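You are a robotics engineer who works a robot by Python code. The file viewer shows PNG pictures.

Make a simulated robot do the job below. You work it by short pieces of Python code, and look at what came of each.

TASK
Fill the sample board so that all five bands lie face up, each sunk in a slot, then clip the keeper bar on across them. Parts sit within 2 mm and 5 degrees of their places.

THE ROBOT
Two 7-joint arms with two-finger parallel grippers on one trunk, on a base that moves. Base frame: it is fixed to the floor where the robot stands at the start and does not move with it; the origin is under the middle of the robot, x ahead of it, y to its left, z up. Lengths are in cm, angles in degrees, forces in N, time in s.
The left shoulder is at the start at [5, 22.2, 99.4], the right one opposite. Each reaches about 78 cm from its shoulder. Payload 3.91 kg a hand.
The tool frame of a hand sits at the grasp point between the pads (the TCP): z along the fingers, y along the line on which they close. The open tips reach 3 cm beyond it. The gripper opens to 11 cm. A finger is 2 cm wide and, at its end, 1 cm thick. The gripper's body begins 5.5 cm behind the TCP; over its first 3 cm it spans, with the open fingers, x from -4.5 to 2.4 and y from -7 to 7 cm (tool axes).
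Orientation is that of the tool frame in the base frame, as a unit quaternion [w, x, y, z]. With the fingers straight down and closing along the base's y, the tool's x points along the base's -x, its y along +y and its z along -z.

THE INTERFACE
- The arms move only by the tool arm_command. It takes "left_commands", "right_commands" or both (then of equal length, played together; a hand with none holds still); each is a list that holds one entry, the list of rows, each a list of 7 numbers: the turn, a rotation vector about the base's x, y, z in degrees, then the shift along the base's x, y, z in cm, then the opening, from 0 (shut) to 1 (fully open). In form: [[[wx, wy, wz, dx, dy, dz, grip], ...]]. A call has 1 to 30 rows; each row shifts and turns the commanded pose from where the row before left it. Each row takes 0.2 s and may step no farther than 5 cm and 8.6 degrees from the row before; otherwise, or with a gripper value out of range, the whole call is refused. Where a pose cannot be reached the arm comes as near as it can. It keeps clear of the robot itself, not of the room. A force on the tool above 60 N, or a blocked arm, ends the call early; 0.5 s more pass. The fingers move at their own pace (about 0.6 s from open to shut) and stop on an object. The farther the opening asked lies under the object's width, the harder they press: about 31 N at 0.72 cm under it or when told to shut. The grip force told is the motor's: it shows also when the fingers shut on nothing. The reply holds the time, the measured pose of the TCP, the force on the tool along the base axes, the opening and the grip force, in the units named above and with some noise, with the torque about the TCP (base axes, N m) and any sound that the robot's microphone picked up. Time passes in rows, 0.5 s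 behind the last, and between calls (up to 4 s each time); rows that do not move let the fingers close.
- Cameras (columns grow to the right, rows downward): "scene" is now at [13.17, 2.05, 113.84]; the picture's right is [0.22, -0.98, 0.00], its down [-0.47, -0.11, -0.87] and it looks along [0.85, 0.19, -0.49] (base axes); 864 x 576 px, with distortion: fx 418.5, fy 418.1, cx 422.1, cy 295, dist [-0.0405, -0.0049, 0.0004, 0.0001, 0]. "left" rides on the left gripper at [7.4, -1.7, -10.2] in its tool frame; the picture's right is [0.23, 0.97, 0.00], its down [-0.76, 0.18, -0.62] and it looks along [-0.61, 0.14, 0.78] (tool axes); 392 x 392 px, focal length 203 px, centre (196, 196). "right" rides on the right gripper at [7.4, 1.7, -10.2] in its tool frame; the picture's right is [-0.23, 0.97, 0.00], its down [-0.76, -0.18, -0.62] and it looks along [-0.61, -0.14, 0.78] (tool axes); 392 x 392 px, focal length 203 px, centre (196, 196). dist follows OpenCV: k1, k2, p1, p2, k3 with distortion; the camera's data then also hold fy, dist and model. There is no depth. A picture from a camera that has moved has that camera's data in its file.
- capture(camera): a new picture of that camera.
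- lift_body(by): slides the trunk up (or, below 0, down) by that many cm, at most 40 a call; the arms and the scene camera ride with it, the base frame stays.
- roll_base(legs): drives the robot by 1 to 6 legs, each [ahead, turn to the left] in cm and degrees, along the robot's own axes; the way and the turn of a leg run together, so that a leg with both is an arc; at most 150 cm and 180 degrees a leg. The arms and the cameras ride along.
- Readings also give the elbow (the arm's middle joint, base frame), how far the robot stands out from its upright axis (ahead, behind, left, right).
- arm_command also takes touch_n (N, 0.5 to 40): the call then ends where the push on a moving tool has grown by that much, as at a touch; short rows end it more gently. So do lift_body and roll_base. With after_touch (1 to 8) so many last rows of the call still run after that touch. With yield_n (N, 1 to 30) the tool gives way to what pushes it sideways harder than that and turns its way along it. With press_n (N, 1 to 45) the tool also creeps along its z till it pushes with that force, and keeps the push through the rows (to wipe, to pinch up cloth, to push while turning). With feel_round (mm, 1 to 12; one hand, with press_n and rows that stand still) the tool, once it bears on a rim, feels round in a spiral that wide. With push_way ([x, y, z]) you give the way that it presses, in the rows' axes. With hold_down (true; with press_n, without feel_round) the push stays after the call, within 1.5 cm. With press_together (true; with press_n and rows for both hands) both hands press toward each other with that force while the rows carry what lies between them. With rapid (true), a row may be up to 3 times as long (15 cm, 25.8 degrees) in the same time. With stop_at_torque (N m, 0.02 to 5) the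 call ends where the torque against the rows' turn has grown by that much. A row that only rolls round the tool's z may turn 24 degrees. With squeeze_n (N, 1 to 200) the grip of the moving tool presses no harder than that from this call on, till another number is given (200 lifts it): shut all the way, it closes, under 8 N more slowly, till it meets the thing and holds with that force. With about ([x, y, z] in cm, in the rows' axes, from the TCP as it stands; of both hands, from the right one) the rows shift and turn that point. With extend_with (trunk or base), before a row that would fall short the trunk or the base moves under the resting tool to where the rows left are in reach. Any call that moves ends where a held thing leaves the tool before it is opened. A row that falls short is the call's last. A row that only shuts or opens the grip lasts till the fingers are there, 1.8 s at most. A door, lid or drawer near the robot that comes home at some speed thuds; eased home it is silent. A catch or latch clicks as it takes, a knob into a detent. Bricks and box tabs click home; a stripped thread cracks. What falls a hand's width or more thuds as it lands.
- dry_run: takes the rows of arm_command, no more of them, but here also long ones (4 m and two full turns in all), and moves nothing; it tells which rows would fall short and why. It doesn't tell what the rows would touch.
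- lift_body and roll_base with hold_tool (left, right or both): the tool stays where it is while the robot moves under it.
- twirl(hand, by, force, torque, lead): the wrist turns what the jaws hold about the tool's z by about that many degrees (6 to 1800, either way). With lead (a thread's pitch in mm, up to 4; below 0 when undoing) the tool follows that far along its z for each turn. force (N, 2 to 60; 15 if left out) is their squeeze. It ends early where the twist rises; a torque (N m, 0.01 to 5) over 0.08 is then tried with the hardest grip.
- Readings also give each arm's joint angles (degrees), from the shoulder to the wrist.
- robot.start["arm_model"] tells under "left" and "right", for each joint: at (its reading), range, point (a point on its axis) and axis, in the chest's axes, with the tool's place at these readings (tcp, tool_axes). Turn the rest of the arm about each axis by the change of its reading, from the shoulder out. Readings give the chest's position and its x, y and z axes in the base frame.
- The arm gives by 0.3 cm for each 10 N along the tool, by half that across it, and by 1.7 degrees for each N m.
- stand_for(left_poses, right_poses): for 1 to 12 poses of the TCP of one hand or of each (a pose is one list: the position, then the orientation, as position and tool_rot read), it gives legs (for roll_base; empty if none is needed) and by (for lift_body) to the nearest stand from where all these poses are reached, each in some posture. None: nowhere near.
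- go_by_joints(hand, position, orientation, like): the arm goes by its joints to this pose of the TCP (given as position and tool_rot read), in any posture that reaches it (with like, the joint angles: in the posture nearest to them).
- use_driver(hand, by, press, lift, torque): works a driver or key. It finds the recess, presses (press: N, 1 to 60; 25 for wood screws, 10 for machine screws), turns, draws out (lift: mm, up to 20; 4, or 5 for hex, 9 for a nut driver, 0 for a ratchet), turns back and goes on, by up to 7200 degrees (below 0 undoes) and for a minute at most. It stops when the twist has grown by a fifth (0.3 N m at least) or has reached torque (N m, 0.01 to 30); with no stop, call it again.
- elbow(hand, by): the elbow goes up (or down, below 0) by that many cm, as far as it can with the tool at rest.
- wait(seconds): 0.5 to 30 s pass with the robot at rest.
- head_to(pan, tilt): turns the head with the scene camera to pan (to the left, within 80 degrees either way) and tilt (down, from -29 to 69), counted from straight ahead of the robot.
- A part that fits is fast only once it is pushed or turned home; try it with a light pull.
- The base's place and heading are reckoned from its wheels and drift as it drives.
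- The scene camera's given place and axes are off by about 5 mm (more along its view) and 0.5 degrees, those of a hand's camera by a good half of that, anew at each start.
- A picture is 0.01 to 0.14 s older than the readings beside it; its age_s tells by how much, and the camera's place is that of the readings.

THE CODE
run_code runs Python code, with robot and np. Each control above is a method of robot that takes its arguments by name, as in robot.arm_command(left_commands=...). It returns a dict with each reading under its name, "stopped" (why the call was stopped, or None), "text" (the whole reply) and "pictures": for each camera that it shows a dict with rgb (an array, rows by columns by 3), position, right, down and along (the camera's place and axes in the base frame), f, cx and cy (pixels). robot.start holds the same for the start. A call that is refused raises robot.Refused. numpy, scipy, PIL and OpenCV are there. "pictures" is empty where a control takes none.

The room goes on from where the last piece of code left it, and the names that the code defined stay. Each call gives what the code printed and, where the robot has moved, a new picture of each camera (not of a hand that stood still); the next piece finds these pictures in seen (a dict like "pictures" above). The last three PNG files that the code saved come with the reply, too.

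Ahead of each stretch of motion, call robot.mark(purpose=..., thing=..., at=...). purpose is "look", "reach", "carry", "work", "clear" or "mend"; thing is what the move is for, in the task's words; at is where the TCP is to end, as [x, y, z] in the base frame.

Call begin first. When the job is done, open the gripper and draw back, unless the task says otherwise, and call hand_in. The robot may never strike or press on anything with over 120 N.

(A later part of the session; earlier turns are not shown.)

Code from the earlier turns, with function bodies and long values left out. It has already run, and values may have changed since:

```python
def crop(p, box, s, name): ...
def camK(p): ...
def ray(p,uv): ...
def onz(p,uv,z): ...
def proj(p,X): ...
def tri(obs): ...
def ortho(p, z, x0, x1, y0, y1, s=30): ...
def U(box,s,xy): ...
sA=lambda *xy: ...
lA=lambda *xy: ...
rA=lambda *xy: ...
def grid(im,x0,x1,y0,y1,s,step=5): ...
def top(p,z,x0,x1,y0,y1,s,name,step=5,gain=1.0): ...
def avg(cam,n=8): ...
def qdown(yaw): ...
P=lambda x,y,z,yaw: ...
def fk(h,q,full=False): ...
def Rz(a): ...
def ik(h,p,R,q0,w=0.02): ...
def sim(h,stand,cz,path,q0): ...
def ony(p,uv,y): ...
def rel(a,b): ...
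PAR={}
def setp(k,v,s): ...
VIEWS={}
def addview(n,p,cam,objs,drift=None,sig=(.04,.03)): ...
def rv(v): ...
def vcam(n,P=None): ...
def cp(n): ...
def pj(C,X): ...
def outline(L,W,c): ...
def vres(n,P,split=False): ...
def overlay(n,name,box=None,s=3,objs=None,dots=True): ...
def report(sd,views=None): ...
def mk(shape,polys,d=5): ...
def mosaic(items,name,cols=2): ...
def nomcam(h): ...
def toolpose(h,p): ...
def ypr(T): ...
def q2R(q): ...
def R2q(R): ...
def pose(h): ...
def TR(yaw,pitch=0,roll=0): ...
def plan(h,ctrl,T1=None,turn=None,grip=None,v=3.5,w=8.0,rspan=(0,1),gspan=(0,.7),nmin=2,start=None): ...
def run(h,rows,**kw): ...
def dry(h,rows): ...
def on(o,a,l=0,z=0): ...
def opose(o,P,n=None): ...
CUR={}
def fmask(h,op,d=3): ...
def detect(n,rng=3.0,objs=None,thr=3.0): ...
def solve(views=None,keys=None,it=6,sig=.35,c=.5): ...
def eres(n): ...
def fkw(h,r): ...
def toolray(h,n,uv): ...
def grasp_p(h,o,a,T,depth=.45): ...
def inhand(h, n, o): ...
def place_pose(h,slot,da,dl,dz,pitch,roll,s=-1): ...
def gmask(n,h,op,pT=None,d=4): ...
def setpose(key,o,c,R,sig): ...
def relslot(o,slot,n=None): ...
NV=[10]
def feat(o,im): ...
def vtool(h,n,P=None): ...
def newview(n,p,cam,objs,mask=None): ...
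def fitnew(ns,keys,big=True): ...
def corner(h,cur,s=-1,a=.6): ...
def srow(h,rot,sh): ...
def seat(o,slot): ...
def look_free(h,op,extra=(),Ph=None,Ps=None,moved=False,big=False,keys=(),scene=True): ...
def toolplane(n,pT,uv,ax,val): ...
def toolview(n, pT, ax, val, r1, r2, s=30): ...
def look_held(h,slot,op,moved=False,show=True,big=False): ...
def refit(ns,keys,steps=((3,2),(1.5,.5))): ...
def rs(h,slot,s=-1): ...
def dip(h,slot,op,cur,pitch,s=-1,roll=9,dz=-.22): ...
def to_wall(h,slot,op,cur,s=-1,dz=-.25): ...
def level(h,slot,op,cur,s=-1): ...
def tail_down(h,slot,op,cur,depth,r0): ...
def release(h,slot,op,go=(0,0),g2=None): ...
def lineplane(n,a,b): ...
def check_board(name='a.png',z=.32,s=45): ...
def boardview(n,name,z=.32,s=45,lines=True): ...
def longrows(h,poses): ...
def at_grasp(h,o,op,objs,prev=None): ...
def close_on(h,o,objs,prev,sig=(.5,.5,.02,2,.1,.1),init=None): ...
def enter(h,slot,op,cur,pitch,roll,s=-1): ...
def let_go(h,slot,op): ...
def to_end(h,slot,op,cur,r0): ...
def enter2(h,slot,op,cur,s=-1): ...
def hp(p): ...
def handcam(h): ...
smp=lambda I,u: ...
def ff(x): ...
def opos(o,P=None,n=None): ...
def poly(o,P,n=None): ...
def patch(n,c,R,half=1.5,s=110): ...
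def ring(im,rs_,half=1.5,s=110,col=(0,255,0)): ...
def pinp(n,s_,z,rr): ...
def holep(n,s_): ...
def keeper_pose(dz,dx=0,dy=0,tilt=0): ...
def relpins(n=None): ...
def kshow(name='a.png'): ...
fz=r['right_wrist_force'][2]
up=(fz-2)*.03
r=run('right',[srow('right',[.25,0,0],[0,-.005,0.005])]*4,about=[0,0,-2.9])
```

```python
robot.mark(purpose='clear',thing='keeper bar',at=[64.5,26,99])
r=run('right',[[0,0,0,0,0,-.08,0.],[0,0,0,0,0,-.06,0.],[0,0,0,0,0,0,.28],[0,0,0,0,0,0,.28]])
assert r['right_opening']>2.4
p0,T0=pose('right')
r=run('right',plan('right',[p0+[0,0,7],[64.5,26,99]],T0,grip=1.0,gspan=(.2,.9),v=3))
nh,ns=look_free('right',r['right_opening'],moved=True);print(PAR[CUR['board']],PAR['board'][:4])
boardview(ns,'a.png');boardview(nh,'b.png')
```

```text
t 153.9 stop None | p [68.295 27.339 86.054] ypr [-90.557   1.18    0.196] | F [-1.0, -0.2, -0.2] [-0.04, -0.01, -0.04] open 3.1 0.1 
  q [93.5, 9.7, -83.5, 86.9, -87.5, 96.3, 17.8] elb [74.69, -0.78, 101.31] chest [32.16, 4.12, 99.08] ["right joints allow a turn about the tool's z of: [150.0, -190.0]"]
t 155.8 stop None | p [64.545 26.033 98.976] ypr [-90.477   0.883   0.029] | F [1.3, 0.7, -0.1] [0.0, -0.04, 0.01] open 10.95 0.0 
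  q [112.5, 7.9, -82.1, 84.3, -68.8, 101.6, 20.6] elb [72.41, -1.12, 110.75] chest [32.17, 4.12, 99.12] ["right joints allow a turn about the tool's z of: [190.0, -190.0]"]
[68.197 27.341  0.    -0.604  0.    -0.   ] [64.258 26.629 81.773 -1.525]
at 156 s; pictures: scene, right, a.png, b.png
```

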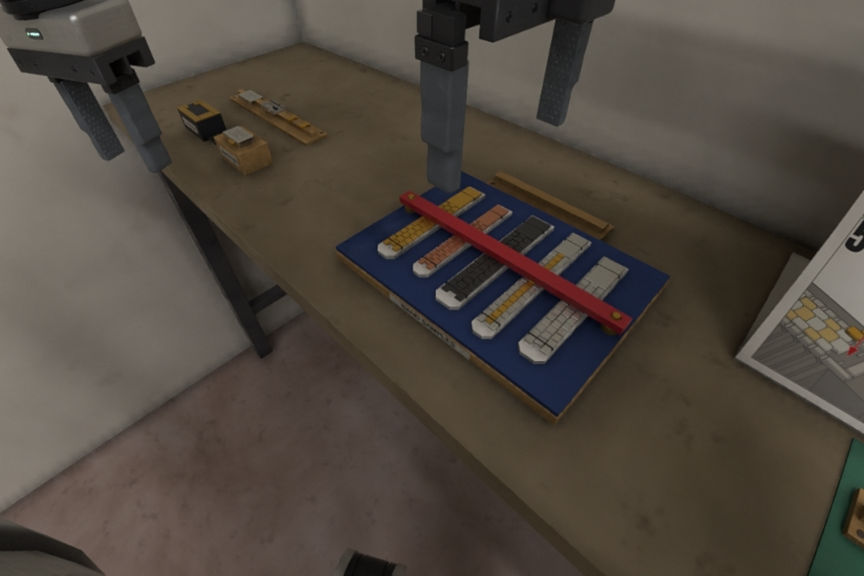

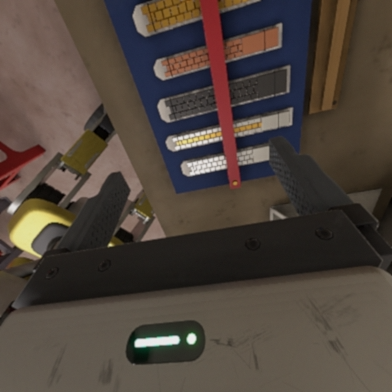

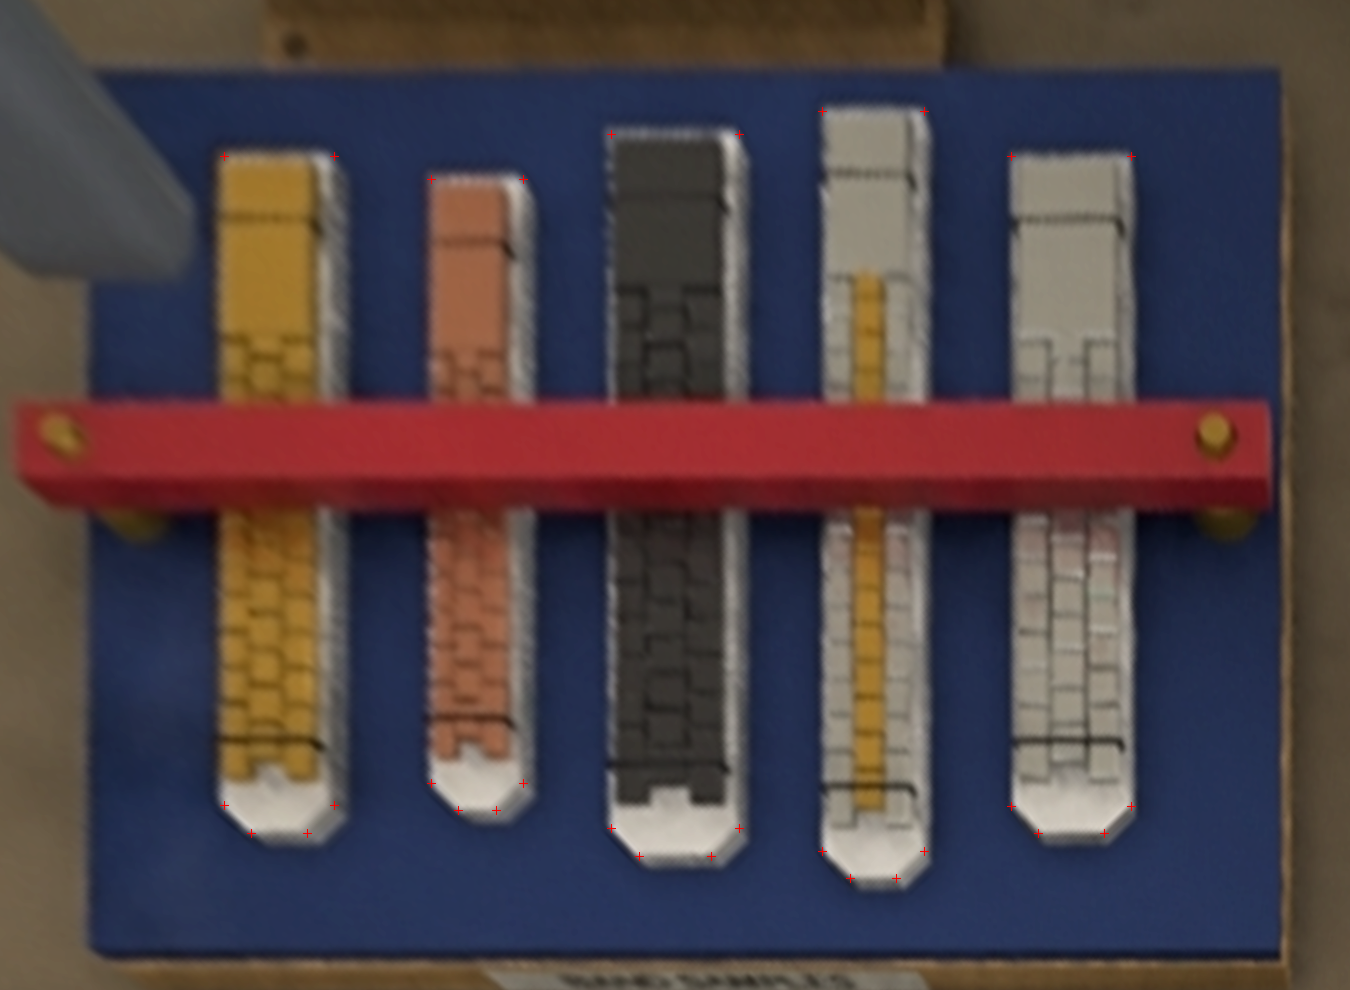

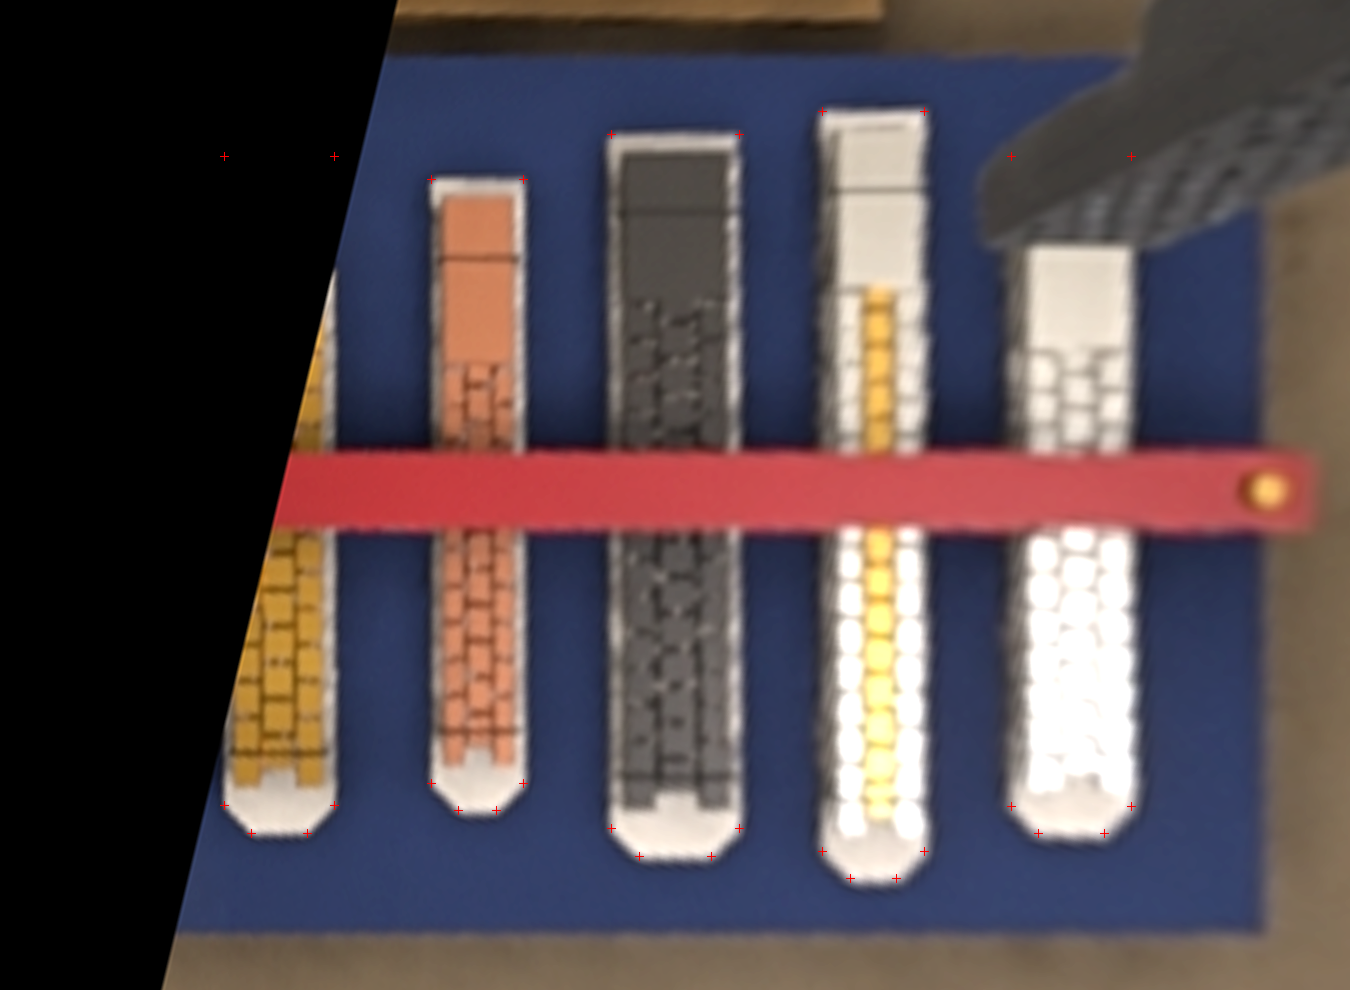

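Request:
hand_in()

```text
Handed in.
```

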